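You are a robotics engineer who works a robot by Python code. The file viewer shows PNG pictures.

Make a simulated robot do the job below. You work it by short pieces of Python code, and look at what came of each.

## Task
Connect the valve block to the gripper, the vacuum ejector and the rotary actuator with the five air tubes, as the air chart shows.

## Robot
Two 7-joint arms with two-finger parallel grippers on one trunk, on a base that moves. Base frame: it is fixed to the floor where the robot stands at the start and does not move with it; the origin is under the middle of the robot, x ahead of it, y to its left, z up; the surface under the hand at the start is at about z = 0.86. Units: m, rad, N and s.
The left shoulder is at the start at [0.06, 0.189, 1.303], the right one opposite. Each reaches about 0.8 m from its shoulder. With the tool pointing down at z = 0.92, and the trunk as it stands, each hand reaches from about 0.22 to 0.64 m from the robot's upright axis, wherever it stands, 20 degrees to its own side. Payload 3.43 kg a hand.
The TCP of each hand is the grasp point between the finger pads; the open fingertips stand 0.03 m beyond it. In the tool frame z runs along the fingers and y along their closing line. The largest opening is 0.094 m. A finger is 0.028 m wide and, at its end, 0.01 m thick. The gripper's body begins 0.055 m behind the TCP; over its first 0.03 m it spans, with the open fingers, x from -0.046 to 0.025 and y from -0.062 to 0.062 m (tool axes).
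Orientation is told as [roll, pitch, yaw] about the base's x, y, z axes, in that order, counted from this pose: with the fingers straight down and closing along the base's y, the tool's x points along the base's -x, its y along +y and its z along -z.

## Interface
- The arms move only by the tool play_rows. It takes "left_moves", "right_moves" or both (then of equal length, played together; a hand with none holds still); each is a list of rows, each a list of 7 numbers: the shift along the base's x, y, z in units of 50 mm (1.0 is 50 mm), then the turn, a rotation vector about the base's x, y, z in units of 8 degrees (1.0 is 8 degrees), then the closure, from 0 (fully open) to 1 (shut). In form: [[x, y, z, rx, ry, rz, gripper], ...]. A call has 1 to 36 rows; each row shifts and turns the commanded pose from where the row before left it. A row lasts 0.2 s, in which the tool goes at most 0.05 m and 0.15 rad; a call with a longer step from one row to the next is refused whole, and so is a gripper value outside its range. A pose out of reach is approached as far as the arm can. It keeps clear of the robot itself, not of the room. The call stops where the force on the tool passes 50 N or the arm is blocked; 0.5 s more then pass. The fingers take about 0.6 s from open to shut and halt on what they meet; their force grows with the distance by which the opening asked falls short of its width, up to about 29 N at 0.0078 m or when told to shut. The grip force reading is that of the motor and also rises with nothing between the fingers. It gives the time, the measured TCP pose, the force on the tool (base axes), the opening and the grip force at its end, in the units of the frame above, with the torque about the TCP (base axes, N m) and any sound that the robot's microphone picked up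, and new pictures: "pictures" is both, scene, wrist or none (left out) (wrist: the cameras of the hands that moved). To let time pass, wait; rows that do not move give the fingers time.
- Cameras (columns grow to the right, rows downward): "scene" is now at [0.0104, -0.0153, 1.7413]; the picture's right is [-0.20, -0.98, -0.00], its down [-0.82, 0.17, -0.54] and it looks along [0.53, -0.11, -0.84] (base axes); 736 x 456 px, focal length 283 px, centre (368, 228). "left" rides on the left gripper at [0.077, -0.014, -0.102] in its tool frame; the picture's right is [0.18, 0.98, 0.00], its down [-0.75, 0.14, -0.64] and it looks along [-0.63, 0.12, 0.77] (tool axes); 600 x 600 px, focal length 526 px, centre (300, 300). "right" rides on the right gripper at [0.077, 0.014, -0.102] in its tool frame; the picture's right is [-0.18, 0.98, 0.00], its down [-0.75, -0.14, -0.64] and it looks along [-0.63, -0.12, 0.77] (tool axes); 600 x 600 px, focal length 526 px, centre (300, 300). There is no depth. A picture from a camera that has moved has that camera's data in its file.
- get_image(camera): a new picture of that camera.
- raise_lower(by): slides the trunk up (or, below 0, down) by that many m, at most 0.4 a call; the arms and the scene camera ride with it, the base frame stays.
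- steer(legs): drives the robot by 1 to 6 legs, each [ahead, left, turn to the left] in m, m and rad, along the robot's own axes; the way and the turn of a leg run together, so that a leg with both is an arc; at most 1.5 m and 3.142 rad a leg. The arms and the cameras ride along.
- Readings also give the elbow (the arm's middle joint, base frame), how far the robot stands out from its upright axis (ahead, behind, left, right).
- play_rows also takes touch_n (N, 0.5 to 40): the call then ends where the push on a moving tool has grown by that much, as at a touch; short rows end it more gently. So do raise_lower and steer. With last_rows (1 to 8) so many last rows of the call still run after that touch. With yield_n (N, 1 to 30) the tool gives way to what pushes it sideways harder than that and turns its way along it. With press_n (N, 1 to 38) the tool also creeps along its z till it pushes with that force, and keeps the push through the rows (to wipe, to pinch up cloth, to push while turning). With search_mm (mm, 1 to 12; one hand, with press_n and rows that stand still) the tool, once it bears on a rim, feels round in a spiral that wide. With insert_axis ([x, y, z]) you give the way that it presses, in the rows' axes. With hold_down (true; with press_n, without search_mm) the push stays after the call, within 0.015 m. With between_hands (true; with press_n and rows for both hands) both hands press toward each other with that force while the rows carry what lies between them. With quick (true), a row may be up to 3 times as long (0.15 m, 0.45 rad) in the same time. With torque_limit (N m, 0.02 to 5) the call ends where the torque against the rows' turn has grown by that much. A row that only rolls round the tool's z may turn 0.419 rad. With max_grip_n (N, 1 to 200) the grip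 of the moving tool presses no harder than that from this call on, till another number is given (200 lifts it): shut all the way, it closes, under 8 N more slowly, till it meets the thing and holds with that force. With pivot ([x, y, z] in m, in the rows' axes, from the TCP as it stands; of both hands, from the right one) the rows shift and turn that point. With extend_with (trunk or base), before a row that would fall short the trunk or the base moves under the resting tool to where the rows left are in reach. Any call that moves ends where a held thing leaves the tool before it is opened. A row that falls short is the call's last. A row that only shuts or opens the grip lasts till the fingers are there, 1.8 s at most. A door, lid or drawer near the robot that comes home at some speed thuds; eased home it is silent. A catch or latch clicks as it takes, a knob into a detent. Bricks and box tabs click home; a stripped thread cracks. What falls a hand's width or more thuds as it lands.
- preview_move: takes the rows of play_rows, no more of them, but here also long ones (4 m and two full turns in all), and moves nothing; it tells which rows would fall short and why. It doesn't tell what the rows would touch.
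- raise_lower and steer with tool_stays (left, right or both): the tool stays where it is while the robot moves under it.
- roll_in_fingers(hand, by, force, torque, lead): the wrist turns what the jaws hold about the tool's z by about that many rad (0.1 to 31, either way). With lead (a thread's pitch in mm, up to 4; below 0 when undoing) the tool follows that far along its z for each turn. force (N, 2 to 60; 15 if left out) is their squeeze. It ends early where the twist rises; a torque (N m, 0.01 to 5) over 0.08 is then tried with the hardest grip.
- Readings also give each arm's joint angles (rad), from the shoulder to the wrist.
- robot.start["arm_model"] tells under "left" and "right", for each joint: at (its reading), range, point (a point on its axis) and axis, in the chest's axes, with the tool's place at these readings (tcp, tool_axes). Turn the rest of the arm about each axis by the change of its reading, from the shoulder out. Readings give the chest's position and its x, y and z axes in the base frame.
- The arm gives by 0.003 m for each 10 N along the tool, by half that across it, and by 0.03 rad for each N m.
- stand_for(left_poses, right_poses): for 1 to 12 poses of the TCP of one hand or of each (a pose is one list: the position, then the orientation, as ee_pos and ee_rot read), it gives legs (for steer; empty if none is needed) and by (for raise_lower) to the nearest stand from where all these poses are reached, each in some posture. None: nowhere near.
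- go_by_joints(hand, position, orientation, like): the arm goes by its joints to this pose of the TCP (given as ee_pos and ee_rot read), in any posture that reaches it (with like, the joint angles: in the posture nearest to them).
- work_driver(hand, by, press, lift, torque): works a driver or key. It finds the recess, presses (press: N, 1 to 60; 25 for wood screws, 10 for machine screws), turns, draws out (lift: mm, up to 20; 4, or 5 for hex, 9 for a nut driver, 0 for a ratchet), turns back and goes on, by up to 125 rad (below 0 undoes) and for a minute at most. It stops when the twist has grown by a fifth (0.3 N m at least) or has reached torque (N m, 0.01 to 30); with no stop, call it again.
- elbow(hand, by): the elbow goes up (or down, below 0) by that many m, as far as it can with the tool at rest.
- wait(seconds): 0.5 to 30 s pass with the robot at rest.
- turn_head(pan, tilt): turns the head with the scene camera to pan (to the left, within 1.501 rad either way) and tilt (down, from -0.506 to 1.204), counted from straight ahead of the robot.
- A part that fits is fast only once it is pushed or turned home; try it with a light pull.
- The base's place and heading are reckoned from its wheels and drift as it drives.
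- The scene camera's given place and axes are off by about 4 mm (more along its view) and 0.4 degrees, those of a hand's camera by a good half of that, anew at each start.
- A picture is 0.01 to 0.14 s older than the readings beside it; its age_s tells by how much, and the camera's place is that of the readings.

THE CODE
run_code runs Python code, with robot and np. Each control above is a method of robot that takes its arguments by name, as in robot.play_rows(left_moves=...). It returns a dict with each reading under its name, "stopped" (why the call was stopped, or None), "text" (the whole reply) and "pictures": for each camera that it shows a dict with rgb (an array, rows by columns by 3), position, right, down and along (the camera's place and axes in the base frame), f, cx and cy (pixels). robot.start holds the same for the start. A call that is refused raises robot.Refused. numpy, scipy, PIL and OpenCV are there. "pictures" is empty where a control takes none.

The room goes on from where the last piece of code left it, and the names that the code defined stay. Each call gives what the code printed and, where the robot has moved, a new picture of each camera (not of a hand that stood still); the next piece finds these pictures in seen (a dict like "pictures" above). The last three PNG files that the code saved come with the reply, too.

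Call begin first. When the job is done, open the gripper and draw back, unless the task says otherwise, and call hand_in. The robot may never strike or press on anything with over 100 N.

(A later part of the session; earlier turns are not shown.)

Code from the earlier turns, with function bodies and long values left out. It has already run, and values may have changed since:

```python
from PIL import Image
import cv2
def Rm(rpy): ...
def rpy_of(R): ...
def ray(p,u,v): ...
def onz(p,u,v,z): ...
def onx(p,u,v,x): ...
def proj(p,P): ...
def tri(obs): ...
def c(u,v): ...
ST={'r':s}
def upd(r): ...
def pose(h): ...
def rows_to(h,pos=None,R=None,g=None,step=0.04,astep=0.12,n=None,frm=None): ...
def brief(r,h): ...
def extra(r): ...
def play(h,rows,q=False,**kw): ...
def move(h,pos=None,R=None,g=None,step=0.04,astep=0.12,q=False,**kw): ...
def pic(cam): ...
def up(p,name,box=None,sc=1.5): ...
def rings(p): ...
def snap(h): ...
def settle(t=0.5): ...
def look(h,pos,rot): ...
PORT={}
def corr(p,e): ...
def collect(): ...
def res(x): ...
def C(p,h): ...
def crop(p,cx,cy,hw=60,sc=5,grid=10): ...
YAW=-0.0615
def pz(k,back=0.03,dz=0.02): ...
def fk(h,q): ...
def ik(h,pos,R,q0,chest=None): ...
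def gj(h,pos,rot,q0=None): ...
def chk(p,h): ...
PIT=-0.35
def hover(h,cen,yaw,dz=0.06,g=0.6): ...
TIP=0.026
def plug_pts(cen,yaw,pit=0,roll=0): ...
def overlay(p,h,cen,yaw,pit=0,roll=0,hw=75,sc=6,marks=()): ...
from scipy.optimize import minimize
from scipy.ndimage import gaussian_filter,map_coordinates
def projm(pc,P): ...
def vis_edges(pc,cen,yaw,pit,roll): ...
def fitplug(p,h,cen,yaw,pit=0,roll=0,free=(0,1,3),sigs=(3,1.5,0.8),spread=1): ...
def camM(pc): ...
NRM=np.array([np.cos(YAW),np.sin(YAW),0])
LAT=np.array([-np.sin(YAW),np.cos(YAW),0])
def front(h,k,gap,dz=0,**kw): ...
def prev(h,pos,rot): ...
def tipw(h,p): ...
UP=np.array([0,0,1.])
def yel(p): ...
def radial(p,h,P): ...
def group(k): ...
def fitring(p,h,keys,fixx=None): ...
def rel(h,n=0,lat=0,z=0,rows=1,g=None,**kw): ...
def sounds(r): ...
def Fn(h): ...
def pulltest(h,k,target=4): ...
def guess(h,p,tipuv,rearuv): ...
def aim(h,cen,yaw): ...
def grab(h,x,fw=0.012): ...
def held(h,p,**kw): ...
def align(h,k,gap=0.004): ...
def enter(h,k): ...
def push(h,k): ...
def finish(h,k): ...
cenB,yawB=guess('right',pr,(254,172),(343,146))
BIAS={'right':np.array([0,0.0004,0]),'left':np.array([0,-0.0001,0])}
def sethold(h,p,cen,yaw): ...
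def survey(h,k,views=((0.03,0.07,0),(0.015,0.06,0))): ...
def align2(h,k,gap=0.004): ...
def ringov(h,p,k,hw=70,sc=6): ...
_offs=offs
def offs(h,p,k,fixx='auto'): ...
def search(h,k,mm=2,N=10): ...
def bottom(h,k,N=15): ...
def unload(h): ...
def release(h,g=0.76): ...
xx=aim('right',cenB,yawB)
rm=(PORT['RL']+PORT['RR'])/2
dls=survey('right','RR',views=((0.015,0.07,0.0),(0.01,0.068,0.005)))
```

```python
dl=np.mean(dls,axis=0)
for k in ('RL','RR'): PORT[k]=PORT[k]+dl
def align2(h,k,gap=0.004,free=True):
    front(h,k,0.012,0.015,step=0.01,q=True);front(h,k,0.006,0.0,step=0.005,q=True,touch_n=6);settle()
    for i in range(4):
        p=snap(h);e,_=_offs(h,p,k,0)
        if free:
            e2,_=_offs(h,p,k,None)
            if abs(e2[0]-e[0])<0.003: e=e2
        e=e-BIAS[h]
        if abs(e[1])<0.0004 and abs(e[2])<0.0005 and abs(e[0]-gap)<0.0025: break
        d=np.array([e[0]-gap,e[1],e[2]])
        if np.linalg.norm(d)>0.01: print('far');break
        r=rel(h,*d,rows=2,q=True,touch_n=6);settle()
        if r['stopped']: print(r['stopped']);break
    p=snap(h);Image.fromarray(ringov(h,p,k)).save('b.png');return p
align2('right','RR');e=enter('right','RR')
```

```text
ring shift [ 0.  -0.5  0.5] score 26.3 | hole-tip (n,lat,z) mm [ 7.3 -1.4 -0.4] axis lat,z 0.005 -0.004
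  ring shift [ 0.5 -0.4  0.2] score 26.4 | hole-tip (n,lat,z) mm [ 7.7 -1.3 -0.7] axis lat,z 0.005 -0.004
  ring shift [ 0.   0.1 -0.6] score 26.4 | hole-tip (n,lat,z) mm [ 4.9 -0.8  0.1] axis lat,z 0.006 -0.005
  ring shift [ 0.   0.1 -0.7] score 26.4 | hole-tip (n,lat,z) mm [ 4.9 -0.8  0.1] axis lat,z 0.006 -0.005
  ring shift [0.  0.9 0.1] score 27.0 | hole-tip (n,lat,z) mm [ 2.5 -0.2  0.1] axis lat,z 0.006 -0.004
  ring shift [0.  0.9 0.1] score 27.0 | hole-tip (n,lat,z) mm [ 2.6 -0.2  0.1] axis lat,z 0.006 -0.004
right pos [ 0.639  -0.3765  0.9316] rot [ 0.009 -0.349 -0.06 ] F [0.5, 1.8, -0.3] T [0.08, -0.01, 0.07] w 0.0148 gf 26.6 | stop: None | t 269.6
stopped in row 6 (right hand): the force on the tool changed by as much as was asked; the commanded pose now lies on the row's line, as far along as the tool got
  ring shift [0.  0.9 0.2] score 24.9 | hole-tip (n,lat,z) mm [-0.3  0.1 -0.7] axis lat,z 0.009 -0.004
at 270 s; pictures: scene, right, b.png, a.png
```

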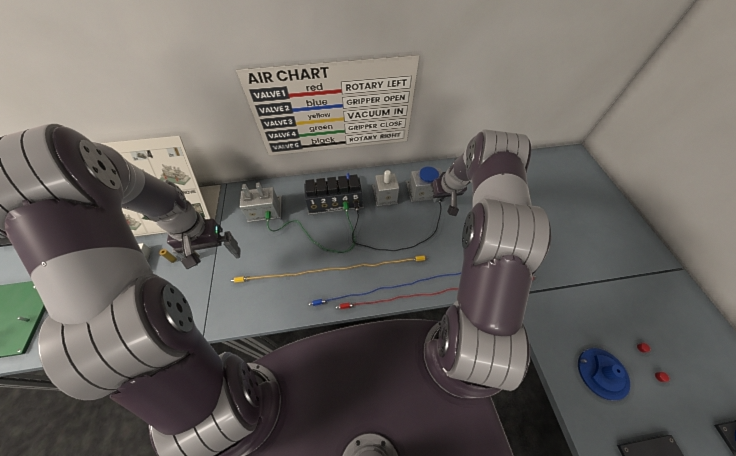

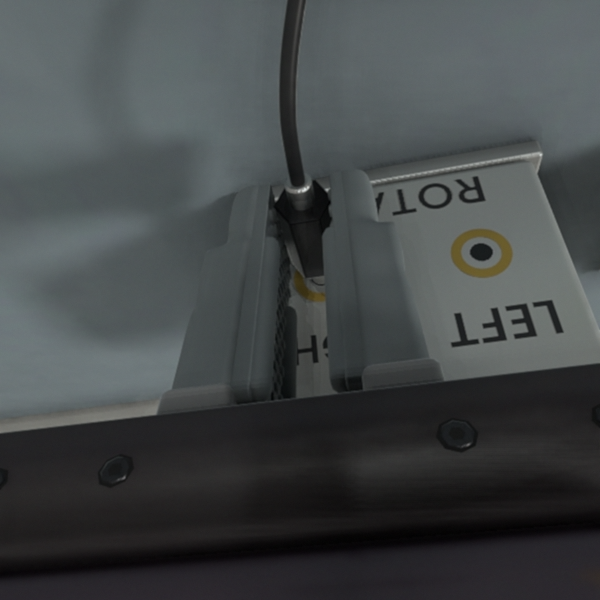

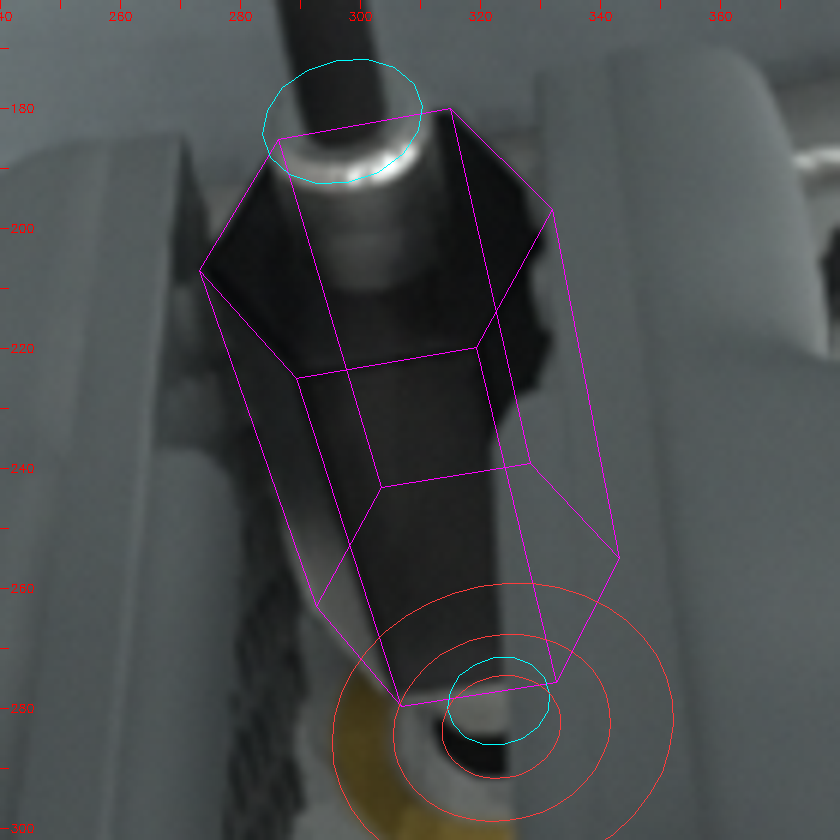

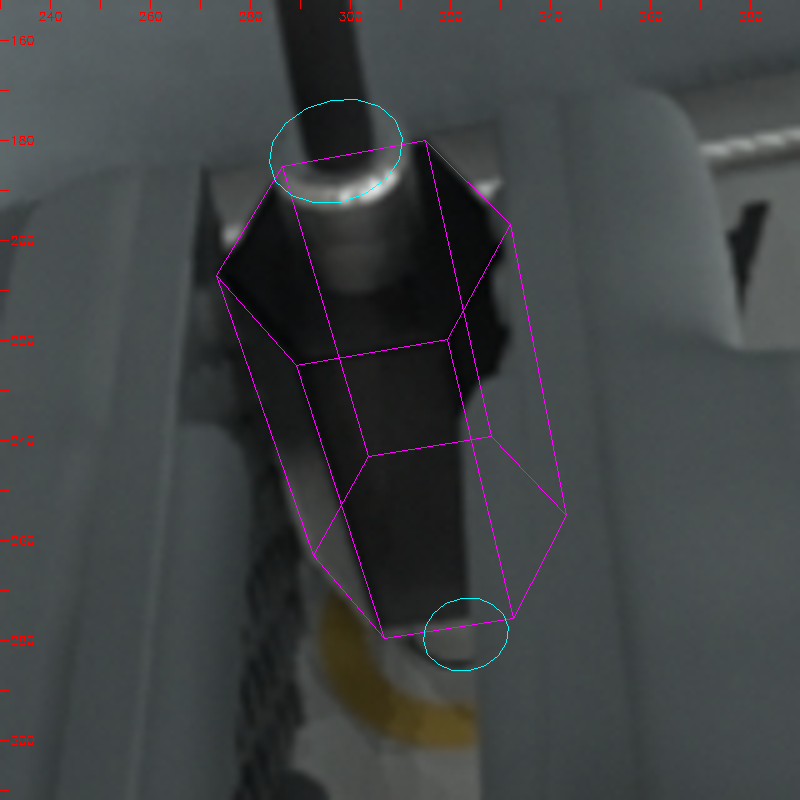

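```python
rel('right',0,0.0006,-0.0002,rows=1,q=True)
r=rel('right',0.007,rows=10,touch_n=7);settle();brief(ST['r'],'right')
p=snap('right');_offs('right',p,'RR',None);Image.fromarray(ringov('right',p,'RR')).save('a.png')
```

```text
right pos [ 0.6448 -0.3776  0.9296] rot [ 0.006 -0.346 -0.062] F [-6.0, -1.6, 0.8] T [-0.04, 0.11, -0.07] w 0.0148 gf 26.2 | stop: None | t 272.1
   >> right joints allow a turn about the tool's z of: [3.84, -2.443]
right pos [ 0.6448 -0.3776  0.9296] rot [ 0.006 -0.346 -0.062] F [-5.8, -2.0, 0.7] T [-0.06, 0.1, -0.07] w 0.0148 gf 26.4 | stop: None | t 272.6
  ring shift [ 0.4  0.3 -0.9] score 25.8 | hole-tip (n,lat,z) mm [-5.4 -0.1 -0.3] axis lat,z 0.002 -0.007
at 273 s; pictures: scene, right, a.png
```

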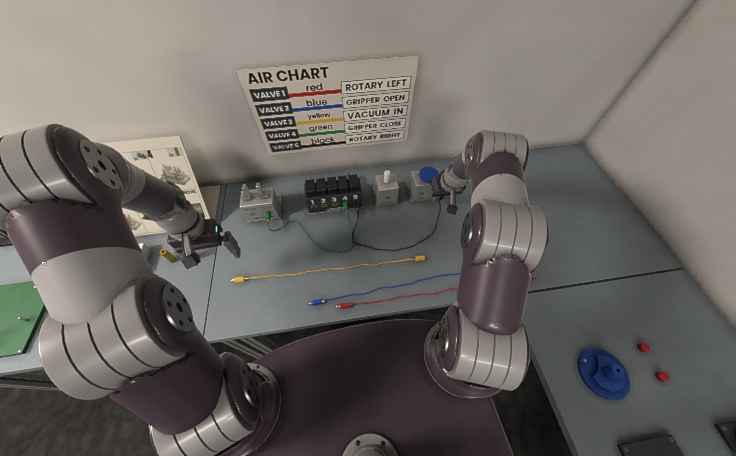

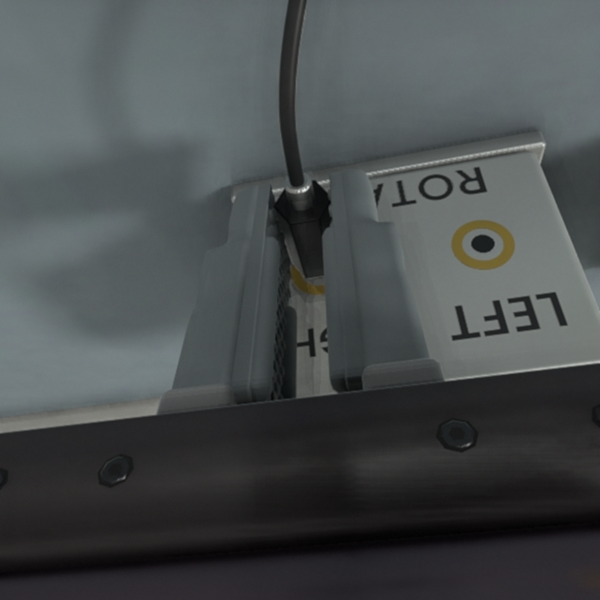

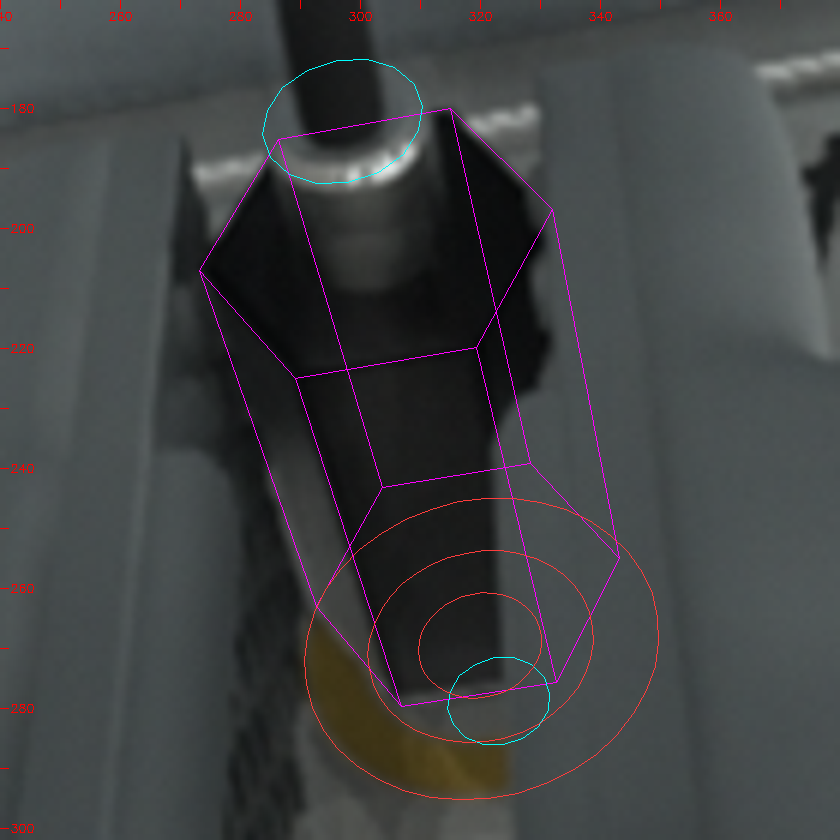

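```python
def finish(h,k,snapped=False):
    if not snapped:
        sn,e=push(h,k)
        if not sn: print('NO SNAP');return False
    e,_=bottom(h,k,14);p1=snap(h);x1=pose(h)[0]@NRM
    pulltest(h,k);p2=snap(h);x2=pose(h)[0]@NRM;e2,_=_offs(h,p2,k,None)
    Image.fromarray(np.hstack([crop(p1,305,235,70,5),crop(p2,305,235,70,5)])).save('a.png')
    if Fn(h)<3 or x1-x2>0.0025: print('PULL?',x1-x2);return False
    release(h);settle();return True
print(finish('right','RR'))
```

```text
0 [-9.0, -1.9, 3.3] None []
1 [-11.1, -1.1, 3.1] None []
2 [-13.1, -1.2, 3.7] None []
3 [-11.5, -2.9, 3.0] None ['heard: snap']
  ring shift [ 0.  -0.4 -0.2] score 23.1 | hole-tip (n,lat,z) mm [-12.   -0.2  -0. ] axis lat,z 0.003 -0.011
  F [-14.4, -2.7, 4.4] [ 0.6517 -0.378   0.9311] []
  ring shift [ 0.2  0.4 -1.3] score 23.8 | hole-tip (n,lat,z) mm [-10.8   0.1  -0.9] axis lat,z 0.004 -0.013
0 [ 0.6517 -0.3781  0.9311] [-11.7, -3.2, 2.8] [] []
1 [ 0.6517 -0.378   0.931 ] [-10.6, -3.4, 1.3] [] []
2 [ 0.6516 -0.3781  0.9309] [-5.9, -1.6, -0.3] [] []
3 [ 0.6516 -0.3781  0.9309] [-4.6, -1.5, -0.1] [] []
4 [ 0.6514 -0.378   0.9307] [0.5, -1.9, 1.3] [] []
5 [ 0.6514 -0.3782  0.9306] [3.0, -1.2, 0.8] [] []
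6 [ 0.6513 -0.3782  0.9306] [5.5, -1.0, -0.3] [] []
  ring shift [ 0.  -1.6 -1.5] score 24.3 | hole-tip (n,lat,z) mm [-10.6   0.2  -1. ] axis lat,z 0.003 0.002
  ring shift [-0.  -1.6 -1.5] score 25.1 | hole-tip (n,lat,z) mm [-10.6   0.2  -1. ] axis lat,z 0.003 0.002
None []
right pos [ 0.6058 -0.3741  0.9901] rot [ 0.006 -0.349 -0.061] F [0.1, 0.7, 0.3] T [0.03, 0.03, 0.02] w 0.023 gf 0.0 | stop: None | t 290.8
   >> right joints allow a turn about the tool's z of: [4.014, -2.269]
True
at 291 s; pictures: scene, right, a.png
```

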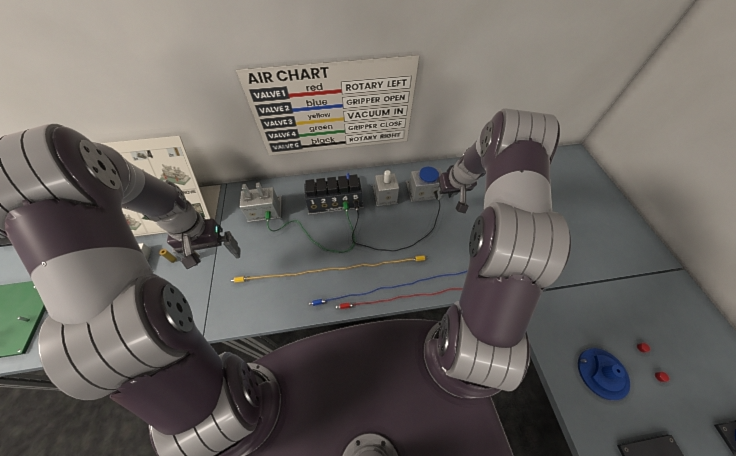

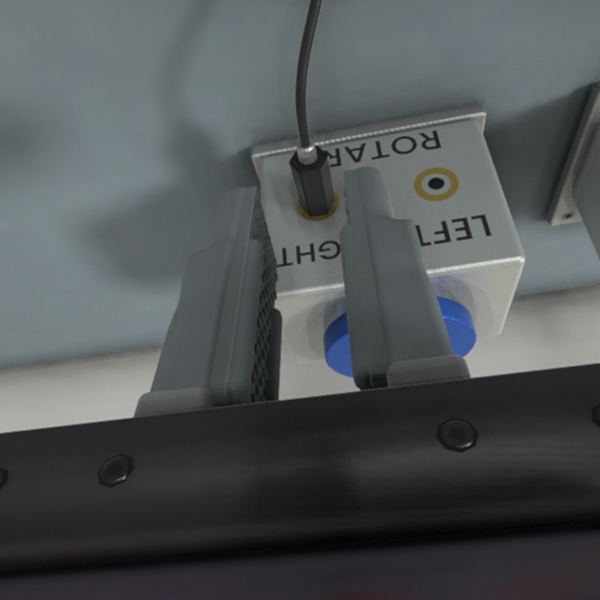

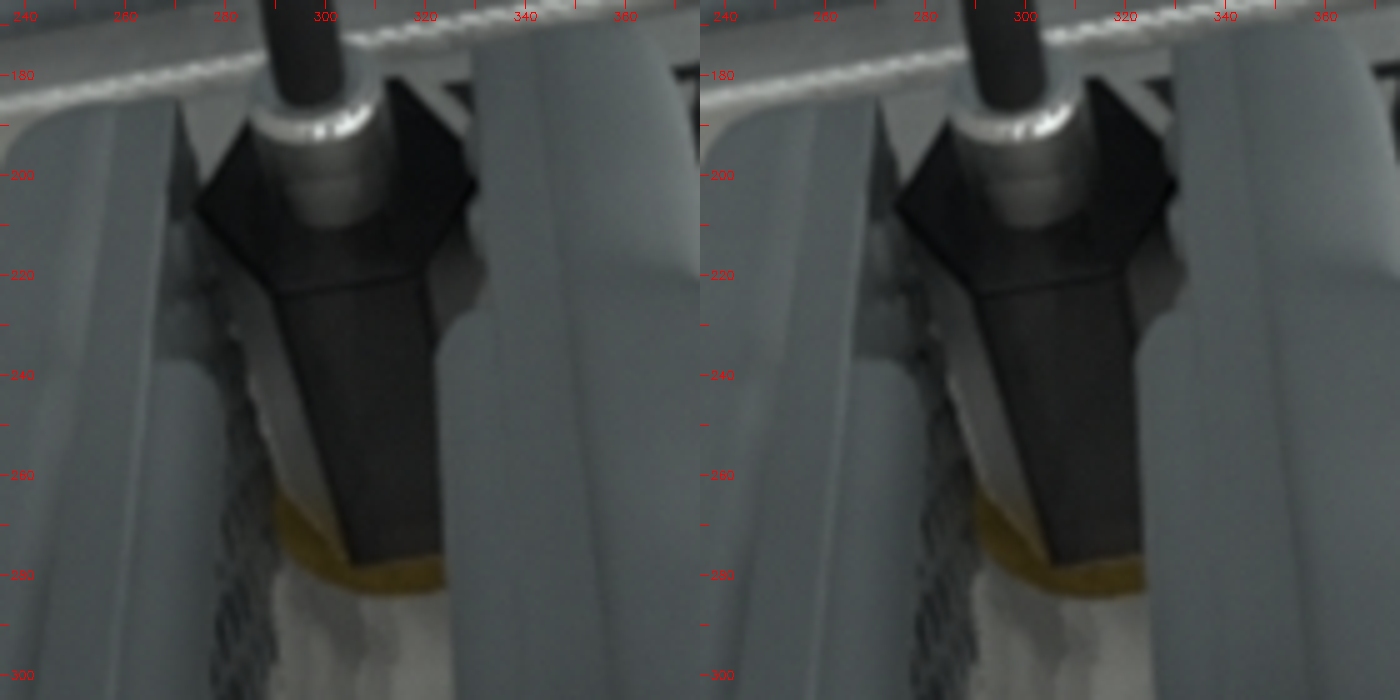

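```python
move('right',[0.62,-0.21,0.985],[0,PIT,YAW],g=0);settle();p=snap('right');print(fitring(p,'right',['VA']),fitring(p,'right',['VA'],0),fitring(p,'right',['VA','V4','V5'],None))
pVA=p
move('right',[0.44,-0.26,1.02],[0,0,-0.3],g=0);settle();pr=snap('right')
up(pVA,'a.png',sc=1)
```

```text
right pos [ 0.6215 -0.2107  0.9873] rot [-0.002 -0.352 -0.061] F [0.4, 0.6, -0.3] T [0.0, -0.02, -0.01] w 0.0938 gf 0.1 | stop: None | t 292.7
   >> right joints allow a turn about the tool's z of: [2.967, -3.142]
(array([ 5.4004, -0.5289, -3.0279]), array([ 0.0054, -0.0009, -0.003 ]), np.float64(13.766163866012967)) (array([ 0.    , -0.2841,  1.5473]), array([-0.    , -0.0003,  0.0015]), np.float64(12.850368923841849)) (array([ 2.7558, -0.4069, -0.7347]), array([ 0.0027, -0.0006, -0.0007]), np.float64(17.033951380944927))
right pos [ 0.4409 -0.2571  1.0194] rot [ 0.005 -0.002 -0.305] F [0.1, -0.6, 1.1] T [0.02, 0.0, 0.0] w 0.0938 gf 0.0 | stop: None | t 294.6
   >> right joints allow a turn about the tool's z of: [2.793, -2.967]
at 295 s; pictures: scene, right, a.png
```

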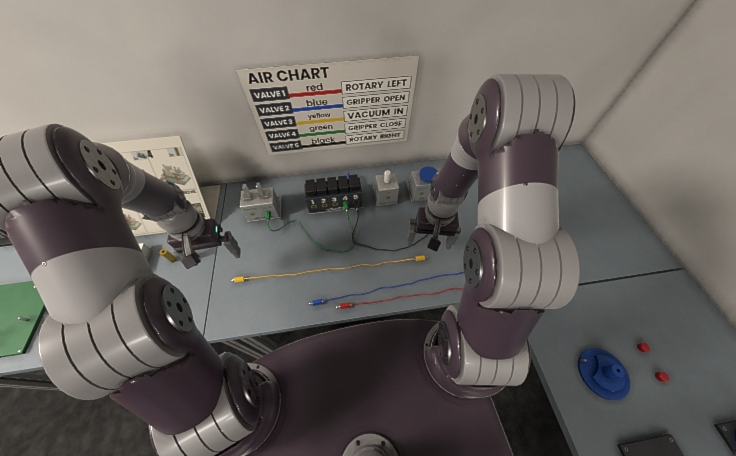

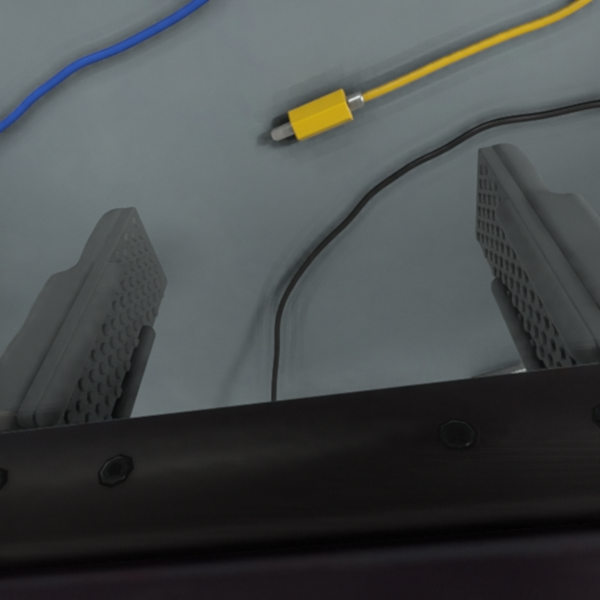

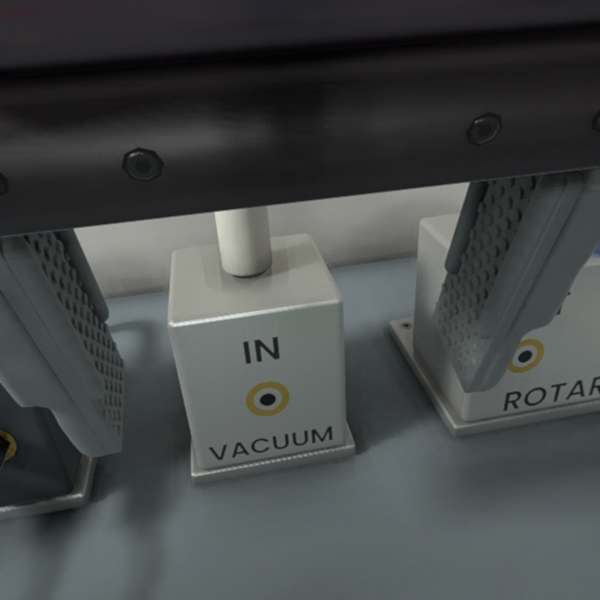

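```python
PORT['VA']=PORT['VA']+0.0015*NRM-0.0003*LAT+[0,0,0.0002];print(PORT)
MASK={'on':False}
def fitring(p,h,keys,fixx=None):
    pc=C(p,h);Y=yel(p);a=np.linspace(0,2*np.pi,72,endpoint=False);D=np.cos(a)[:,None]*LAT+np.sin(a)[:,None]*UP
    Wt=np.ones((600,600),np.uint8)
    if MASK['on']:
        t,ax=tipw(h,p);r0,r1,_,fe=plug_pts(t-TIP*ax,np.arctan2(ax[1],ax[0]),-np.arcsin(ax[2]))
        hull=cv2.convexHull(np.round(projm(pc,np.vstack([r0,r1,fe]))).astype(np.int32));cv2.fillConvexPoly(Wt,hull,0);Wt=cv2.erode(Wt,np.ones((7,7),np.uint8))
    Wt=Wt.astype(float)
    B=np.array([NRM,LAT,UP]).T
    def sc(z,Yi,w):
        t=0
        for k in keys:
            P=PORT[k]+B@z*0.001;v=[];m=[]
            for rr in (0.0062-w,0.0062+w,0.00965-w,0.00965+w):
                uv=projm(pc,P+rr*D);co=[uv[:,1]-.5,uv[:,0]-.5];v.append(map_coordinates(Yi,co,order=1));m.append(map_coordinates(Wt,co,order=1))
            t+=np.sum(m[0]*m[1]*np.clip(v[1]-v[0],0,None)**2+m[2]*m[3]*np.clip(v[2]-v[3],0,None)**2)
        return -t
    Y1=gaussian_filter(Y,1.0)
    z=min(([0 if fixx is None else fixx,i,j] for i in np.arange(-5,5.1,1) for j in np.arange(-5,5.1,1)),key=lambda z:sc(np.array(z),Y1,0.0013));z=np.array(z,float)
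    ray_=B.T@(PORT[keys[len(keys)//2]]-pc['position']);ray_/=ray_[0]
    if fixx is None:
        so=minimize(lambda u:sc(z+u[0]*ray_+[0,u[1],u[2]],Y,0.0007),np.zeros(3),method='Nelder-Mead',options=dict(initial_simplex=np.vstack([np.zeros(3),np.diag([2,.5,.5])]),xatol=0.02,fatol=1e-5));u=so.x
        z=z+u[0]*ray_+[0,u[1],u[2]]
    else:
        so=minimize(lambda u:sc(z+[0,u[0],u[1]],Y,0.0007),np.zeros(2),method='Nelder-Mead',options=dict(initial_simplex=np.vstack([np.zeros(2),np.diag([.5,.5])]),xatol=0.02,fatol=1e-5));z=z+[0,*so.x]
    return z,B@z*0.001,-so.fun
cen,yaw=guess('right',pr,(272,135),(364,98));print(cen,yaw)
prev('right',[cen[0],cen[1],0.98],[0,PIT,yaw])
xx=aim('right',cen,yaw)
```

```text
{'GO': array([0.7134, 0.2508, 0.9019]), 'GC': array([0.7102, 0.1989, 0.9019]), 'V1': array([0.6992, 0.047 , 0.9039]), 'V2': array([0.697 , 0.0112, 0.9039]), 'V3': array([ 0.6948, -0.0246,  0.9039]), 'V4': array([ 0.6926, -0.0604,  0.9039]), 'V5': array([ 0.6904, -0.0961,  0.9039]), 'RL': array([ 0.6796, -0.3281,  0.9033]), 'VA': array([ 0.6859, -0.2098,  0.9038]), 'RR': array([ 0.6764, -0.38  ,  0.9033])}
len 0.04856175931374812
[ 0.456  -0.2593  0.865 ] -1.668010892391583
every row is in reach
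right pos [ 0.4533 -0.2495  0.9805] rot [ 0.    -0.351 -1.671] F [-0.1, -0.9, -0.6] T [0.02, 0.01, -0.01] w 0.038 gf 0.1 | stop: None | t 297.8
   >> right joints allow a turn about the tool's z of: [0.873, -5.76]
right pos [ 0.4572 -0.248   0.9223] rot [-0.001 -0.35  -1.668] F [0.0, 0.6, -0.1] T [-0.02, 0.04, 0.03] w 0.038 gf 0.0 | stop: None | t 298.7
   >> right joints allow a turn about the tool's z of: [0.698, -6.109]
guess [ 0.456  -0.2593  0.865 ] -1.668010892391583 fit [ 0.4564 -0.2563  0.865  -1.6547  0.      0.    ] -0.41632570103633504 [-0.031, 0.321, 1.201, 1.316, -0.815, 0.485, 2.461]
at 299 s; pictures: scene, right, a.png
```

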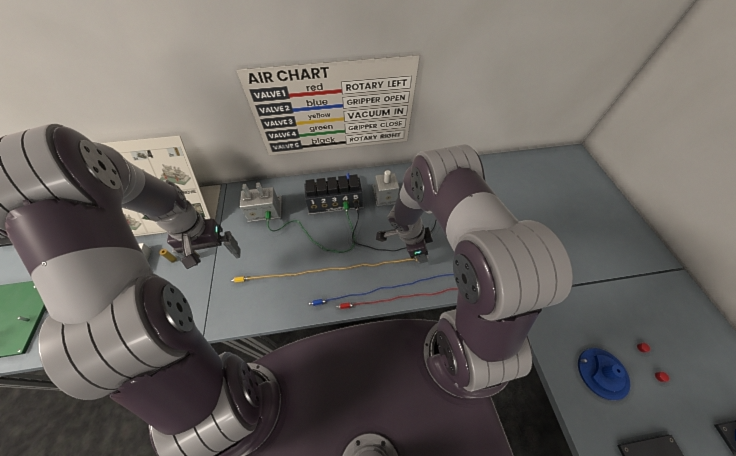

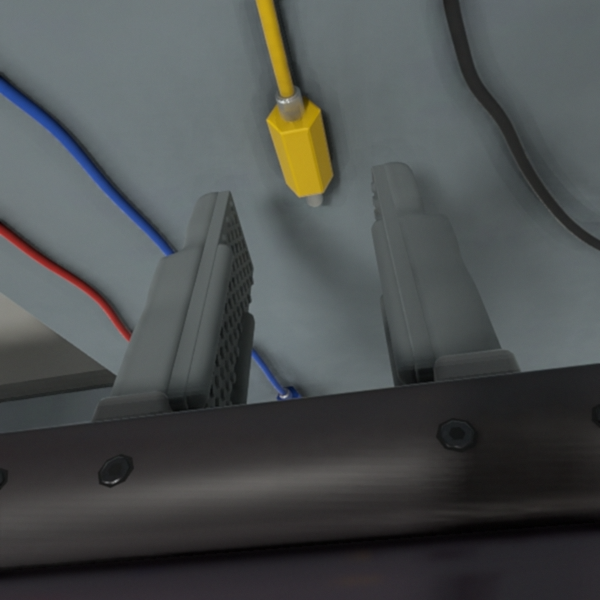

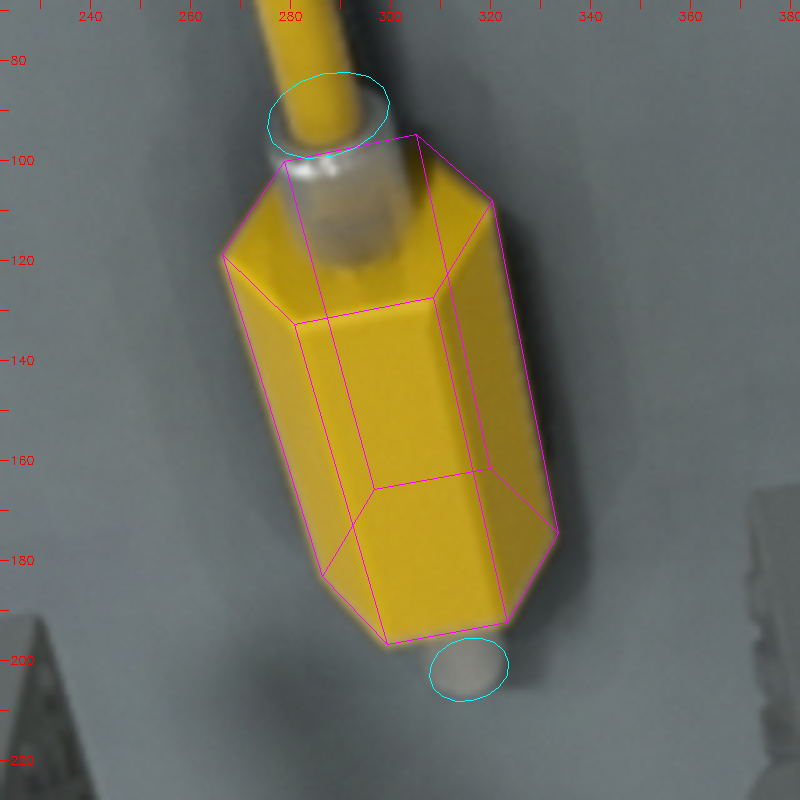

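```python
grab('right',xx,fw=0.0125)
print(proj(C(snap('right'),'right'),tipw('right',snap('right'))[0]))
```

```text
right pos [ 0.4576 -0.2453  0.8996] rot [ 0.    -0.349 -1.649] F [0.6, 0.1, -0.5] T [-0.02, 0.0, 0.0] w 0.0324 gf 0.1 | stop: None | t 300.5
   >> right joints allow a turn about the tool's z of: [0.698, -6.109]
corr -0.0005522016485997941 0.0004783270509989571 -0.007445125699283794
right pos [ 0.4601 -0.2454  0.8929] rot [-0.002 -0.348 -1.659] F [1.0, -0.8, 0.2] T [0.0, 0.0, 0.01] w 0.0324 gf 0.1 | stop: stopped in row 9 (right hand): the force on the tool changed by as much as was asked; the commanded pose now lies on the row's line, as far along as the tool got | t 303.7
right pos [ 0.4604 -0.2448  0.8925] rot [-0.005 -0.351 -1.659] F [0.6, -0.1, 1.4] T [0.01, 0.02, -0.03] w 0.0148 gf 26.4 | stop: None | t 306.0
   >> right joints allow a turn about the tool's z of: [0.698, -6.109]
open fit 0.014127061461613168 -0.003461486727024872 shut fit 0.013714583725814397 -0.002849893618259793 z 0.8925
height fix mm 0.3
[-0.0274 -0.002   0.039 ]
right pos [ 0.4584 -0.2435  0.9342] rot [-0.005 -0.351 -1.657] F [-0.2, 0.0, 0.6] T [-0.01, 0.02, 0.0] w 0.0148 gf 26.2 | stop: None | t 307.7
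   >> right joints allow a turn about the tool's z of: [0.698, -5.934]
[322.546 278.55 ]
at 308 s; pictures: scene, right, a.png
```

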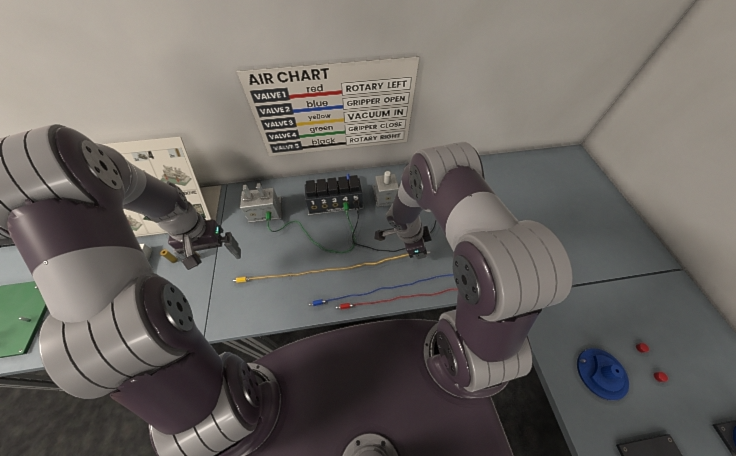

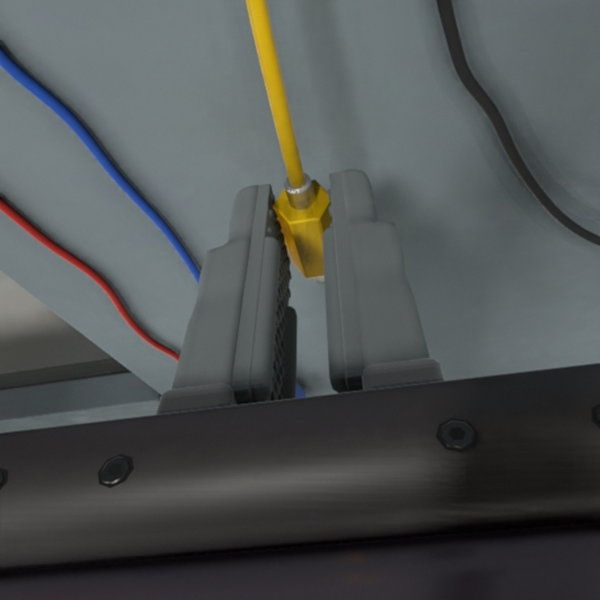

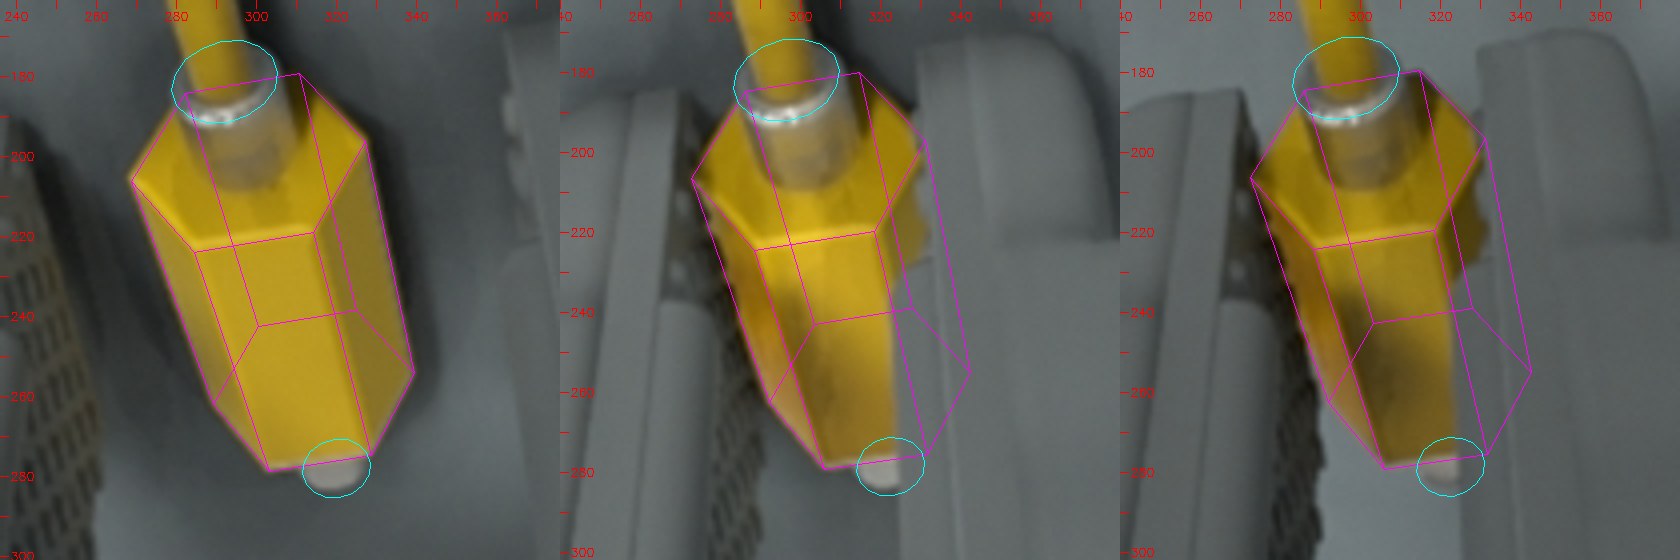

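```python
MASK['on']=True;BIAS['right']=np.array([0,0,-0.0002])
move('right',[0.53,-0.22,0.975],[0,PIT,-0.9],step=0.02,astep=0.08)
front('right','VA',0.04,0.03,step=0.02,astep=0.08);print(ST['r']['right_joint angles'])
align2('right','VA',free=False)
```

```text
right pos [ 0.5312 -0.2215  0.9738] rot [ 0.004 -0.351 -0.897] F [-0.1, 0.4, -0.5] T [0.0, -0.02, 0.05] w 0.0148 gf 27.0 | stop: None | t 310.6
   >> right joints allow a turn about the tool's z of: [1.571, -5.585]
right pos [ 0.6069 -0.2017  0.96  ] rot [-0.003 -0.349 -0.061] F [0.9, -0.8, 0.5] T [-0.02, 0.01, -0.01] w 0.0148 gf 26.3 | stop: None | t 313.4
   >> right joints allow a turn about the tool's z of: [2.793, -5.76]
[0.024, 0.768, 0.356, 1.66, -1.089, 0.016, 1.124]
  ring shift [ 0.   0.1 -1.6] score 5.5 | hole-tip (n,lat,z) mm [ 7.6 -0.4 -1.2] axis lat,z -0.003 0.007
  ring shift [ 0.   0.6 -0.5] score 4.7 | hole-tip (n,lat,z) mm [ 3.6  0.3 -0.3] axis lat,z -0.003 0.002
at 318 s; pictures: scene, right, b.png
```

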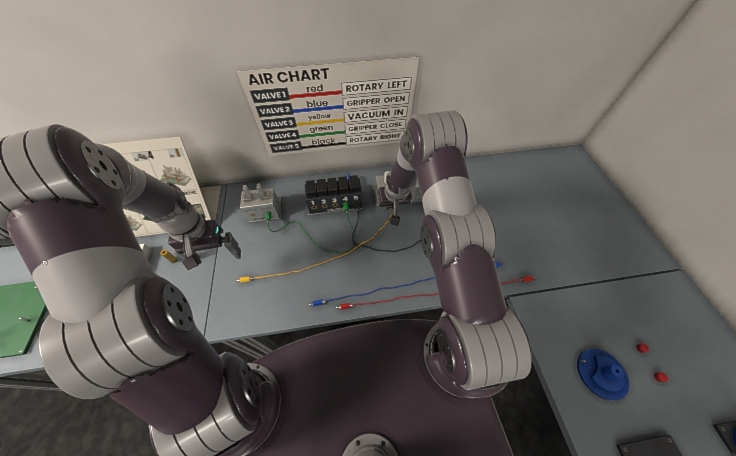

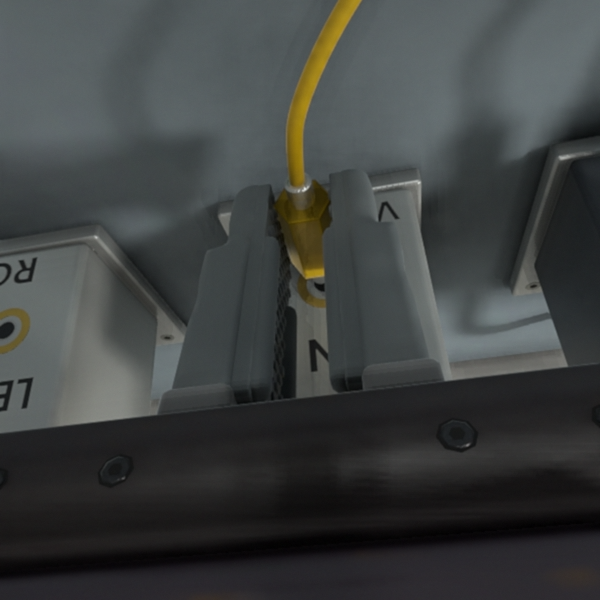

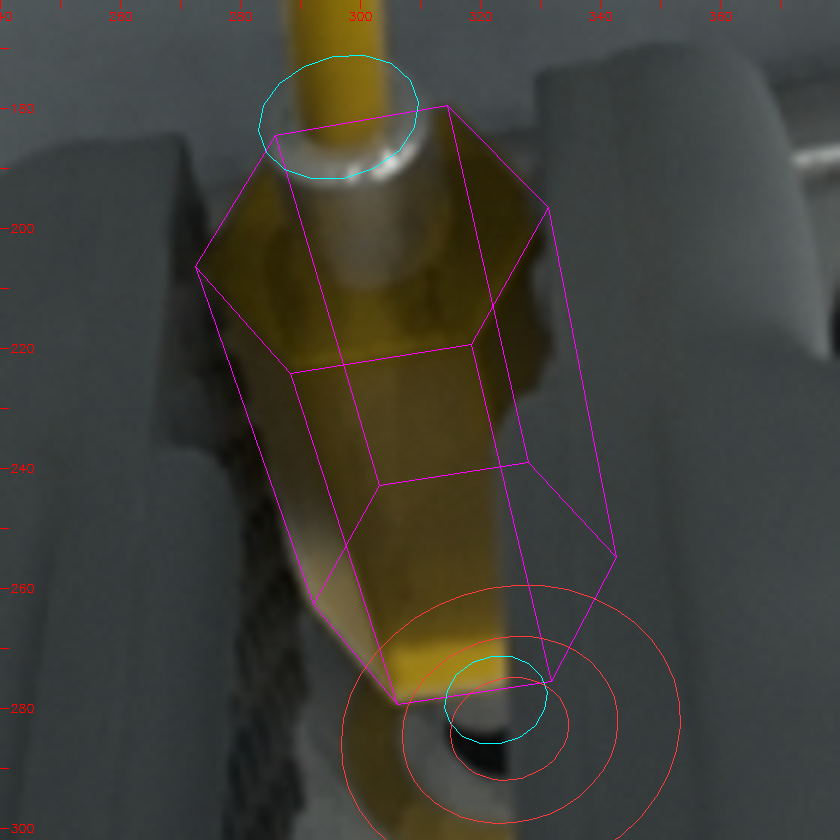

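```python
def enter(h,k,d=0.012,N=6):
    r=rel(h,d,rows=int(d/0.0008),touch_n=N,q=True);settle();brief(ST['r'],h);print(r['stopped'])
    p=snap(h);e,_=offs(h,p,k);Image.fromarray(ringov(h,p,k)).save('a.png');return e
rel('right',0,0.0003,0,q=True)
e=enter('right','VA')
```

```text
right pos [ 0.6494 -0.2054  0.9312] rot [ 0.005 -0.345 -0.068] F [-0.9, -0.6, 1.1] T [0.0, -0.08, -0.05] w 0.0148 gf 26.6 | stop: None | t 321.3
stopped in row 8 (right hand): the force on the tool changed by as much as was asked; the commanded pose now lies on the row's line, as far along as the tool got
  ring shift [ 0.   0.1 -0.1] score 4.1 | hole-tip (n,lat,z) mm [-1.4 -0.1 -0. ] axis lat,z -0.002 -0.006
at 321 s; pictures: scene, right, a.png
```

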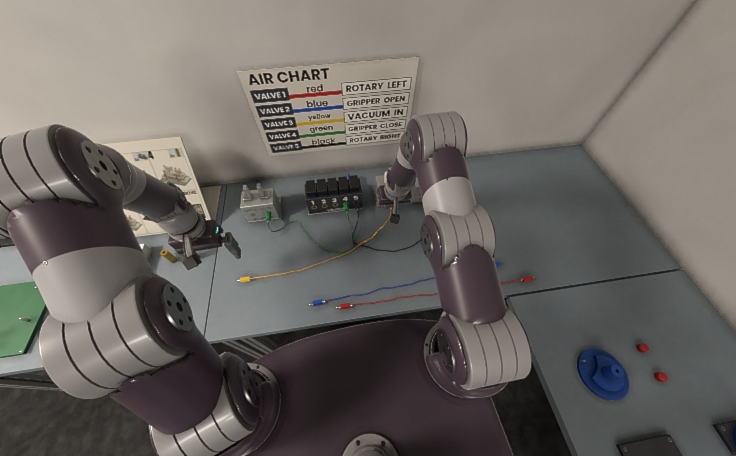

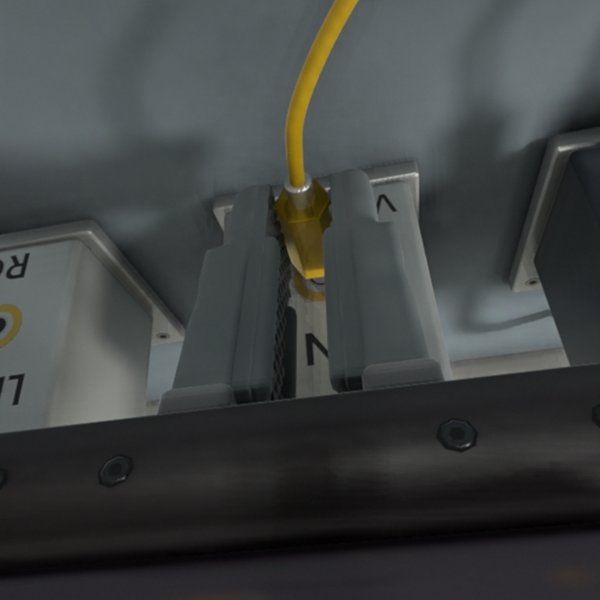

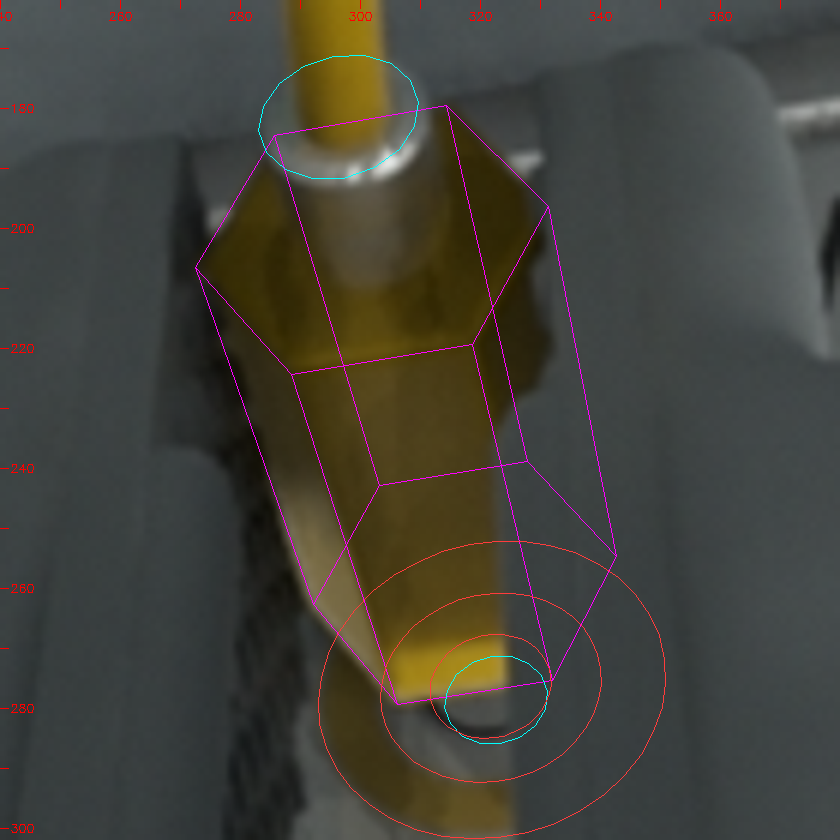

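```python
e=enter('right','VA',d=0.007,N=8)
if e[0]<-0.0035: print(finish('right','VA'))
```

```text
right pos [ 0.6546 -0.2064  0.9326] rot [ 0.003 -0.34  -0.07 ] F [-5.6, 0.4, 4.6] T [0.0, -0.04, -0.02] w 0.0148 gf 27.0 | stop: None | t 323.6
None
  ring shift [ 0.  -0.5 -1.1] score 3.0 | hole-tip (n,lat,z) mm [-4.4 -0.1 -0.9] axis lat,z -0.002 -0.01
0 [-8.4, 0.0, 4.6] None []
1 [-10.5, -0.9, 5.2] None []
2 [-14.3, -0.6, 5.8] None []
3 [-10.2, -1.0, 4.6] None ['heard: snap']
  ring shift [ 0.  -0.1 -2.1] score 1.5 | hole-tip (n,lat,z) mm [-9.9 -0.4 -1.2] axis lat,z -0.003 -0.017
  F [-14.7, -0.7, 6.6] [ 0.6598 -0.206   0.9318] []
  ring shift [10.8 -2.2 -6.7] score 1.6 | hole-tip (n,lat,z) mm [-0.8 -1.6 -7.1] axis lat,z -0.002 -0.021
0 [ 0.6597 -0.206   0.9317] [-12.2, -1.0, 4.2] [] []
1 [ 0.6597 -0.2061  0.9317] [-8.4, 0.4, 1.8] [] []
2 [ 0.6595 -0.2061  0.9315] [-6.9, 0.7, 3.5] [] []
3 [ 0.6595 -0.2061  0.9315] [-3.0, -0.6, 0.0] [] []
4 [ 0.6595 -0.2061  0.9314] [0.1, -1.0, -0.1] [] []
5 [ 0.6593 -0.2061  0.9313] [2.3, -1.3, 2.4] [] []
6 [ 0.6597 -0.2069  0.9307] [6.1, 0.6, 1.7] [] []
  ring shift [ 0.   0.2 -0.8] score 1.9 | hole-tip (n,lat,z) mm [-11.2  -0.2  -0.3] axis lat,z -0.0 0.001
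  ring shift [ 24.1  -3.2 -16. ] score 2.2 | hole-tip (n,lat,z) mm [ 12.9  -3.5 -15.6] axis lat,z -0.0 0.001
None []
right pos [ 0.6169 -0.2042  0.9907] rot [ 0.008 -0.342 -0.068] F [-0.6, -0.2, -0.4] T [0.01, 0.03, 0.0] w 0.0227 gf 0.1 | stop: None | t 342.3
   >> right joints allow a turn about the tool's z of: [2.967, -3.142]
True
at 343 s; pictures: scene, right, a.png
```

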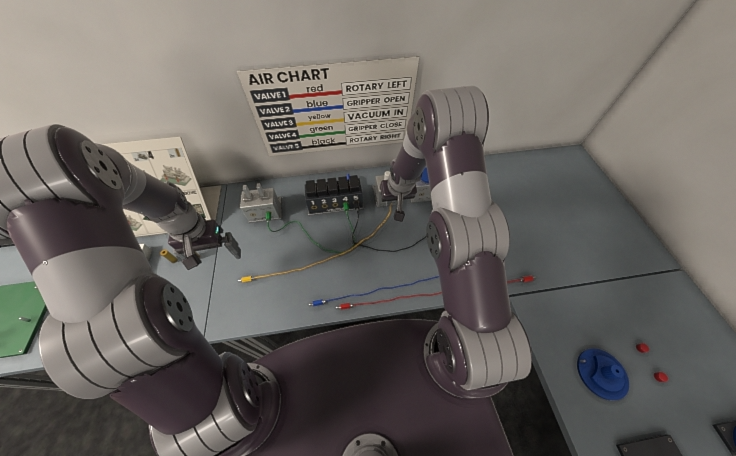

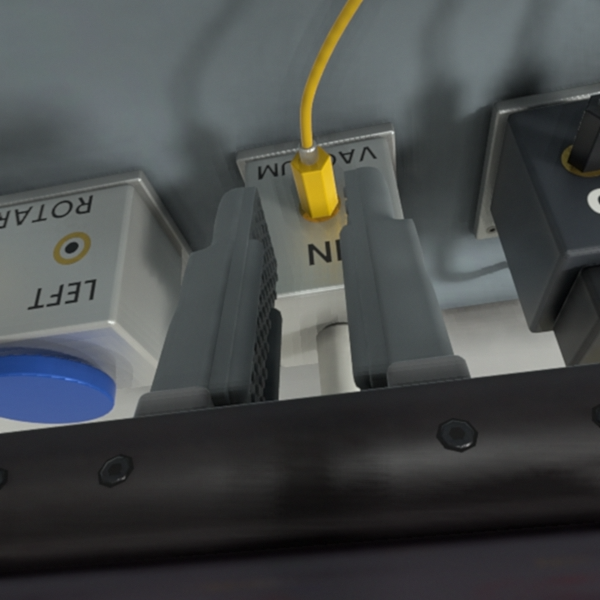

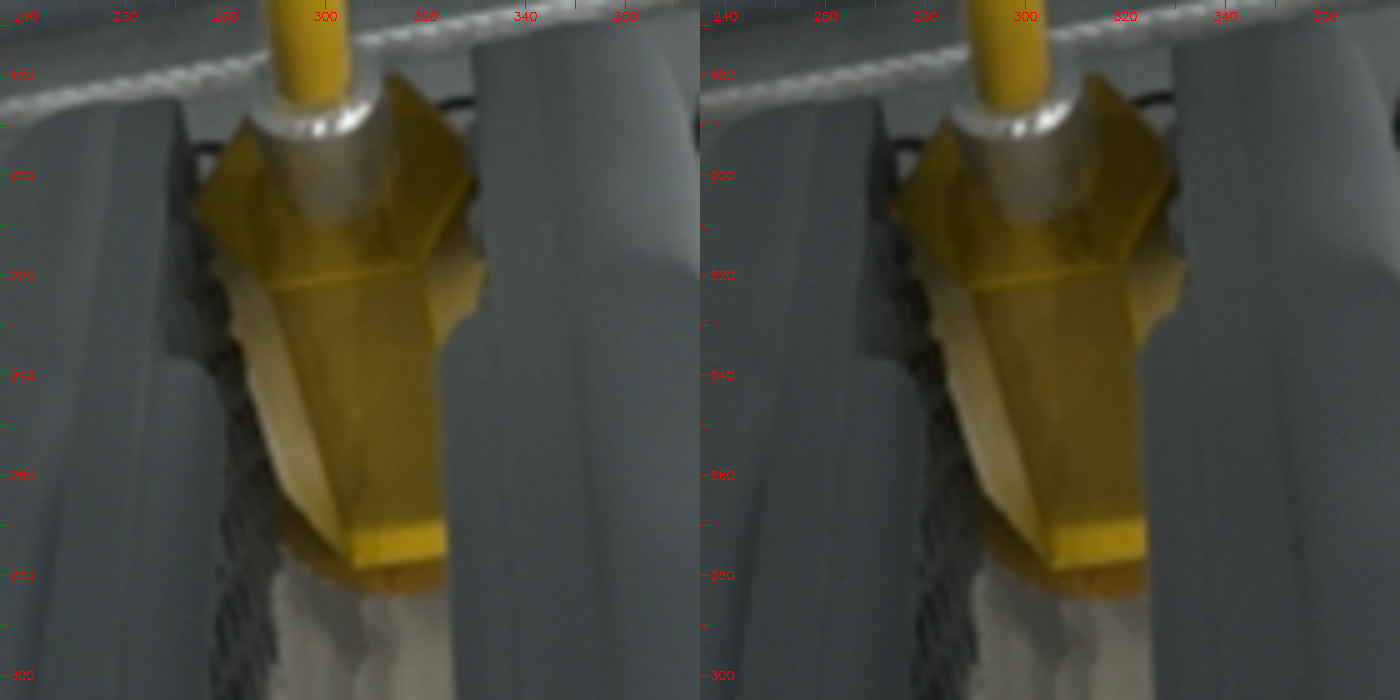

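```python
move('right',[0.46,-0.42,1.05],[0,0,0],g=0,q=True)
move('left',[0.47,0.27,1.02],[0,0,0.3],g=0);settle();pl=snap('left')
```

```text
left pos [0.4684 0.2684 1.0205] rot [ 0.003 -0.004  0.299] F [0.1, -0.6, -0.2] T [0.02, -0.02, 0.01] w 0.094 gf 0.0 | stop: None | t 346.3
   >> left joints allow a turn about the tool's z of: [2.967, -2.793]
at 347 s; pictures: scene, right, left
```

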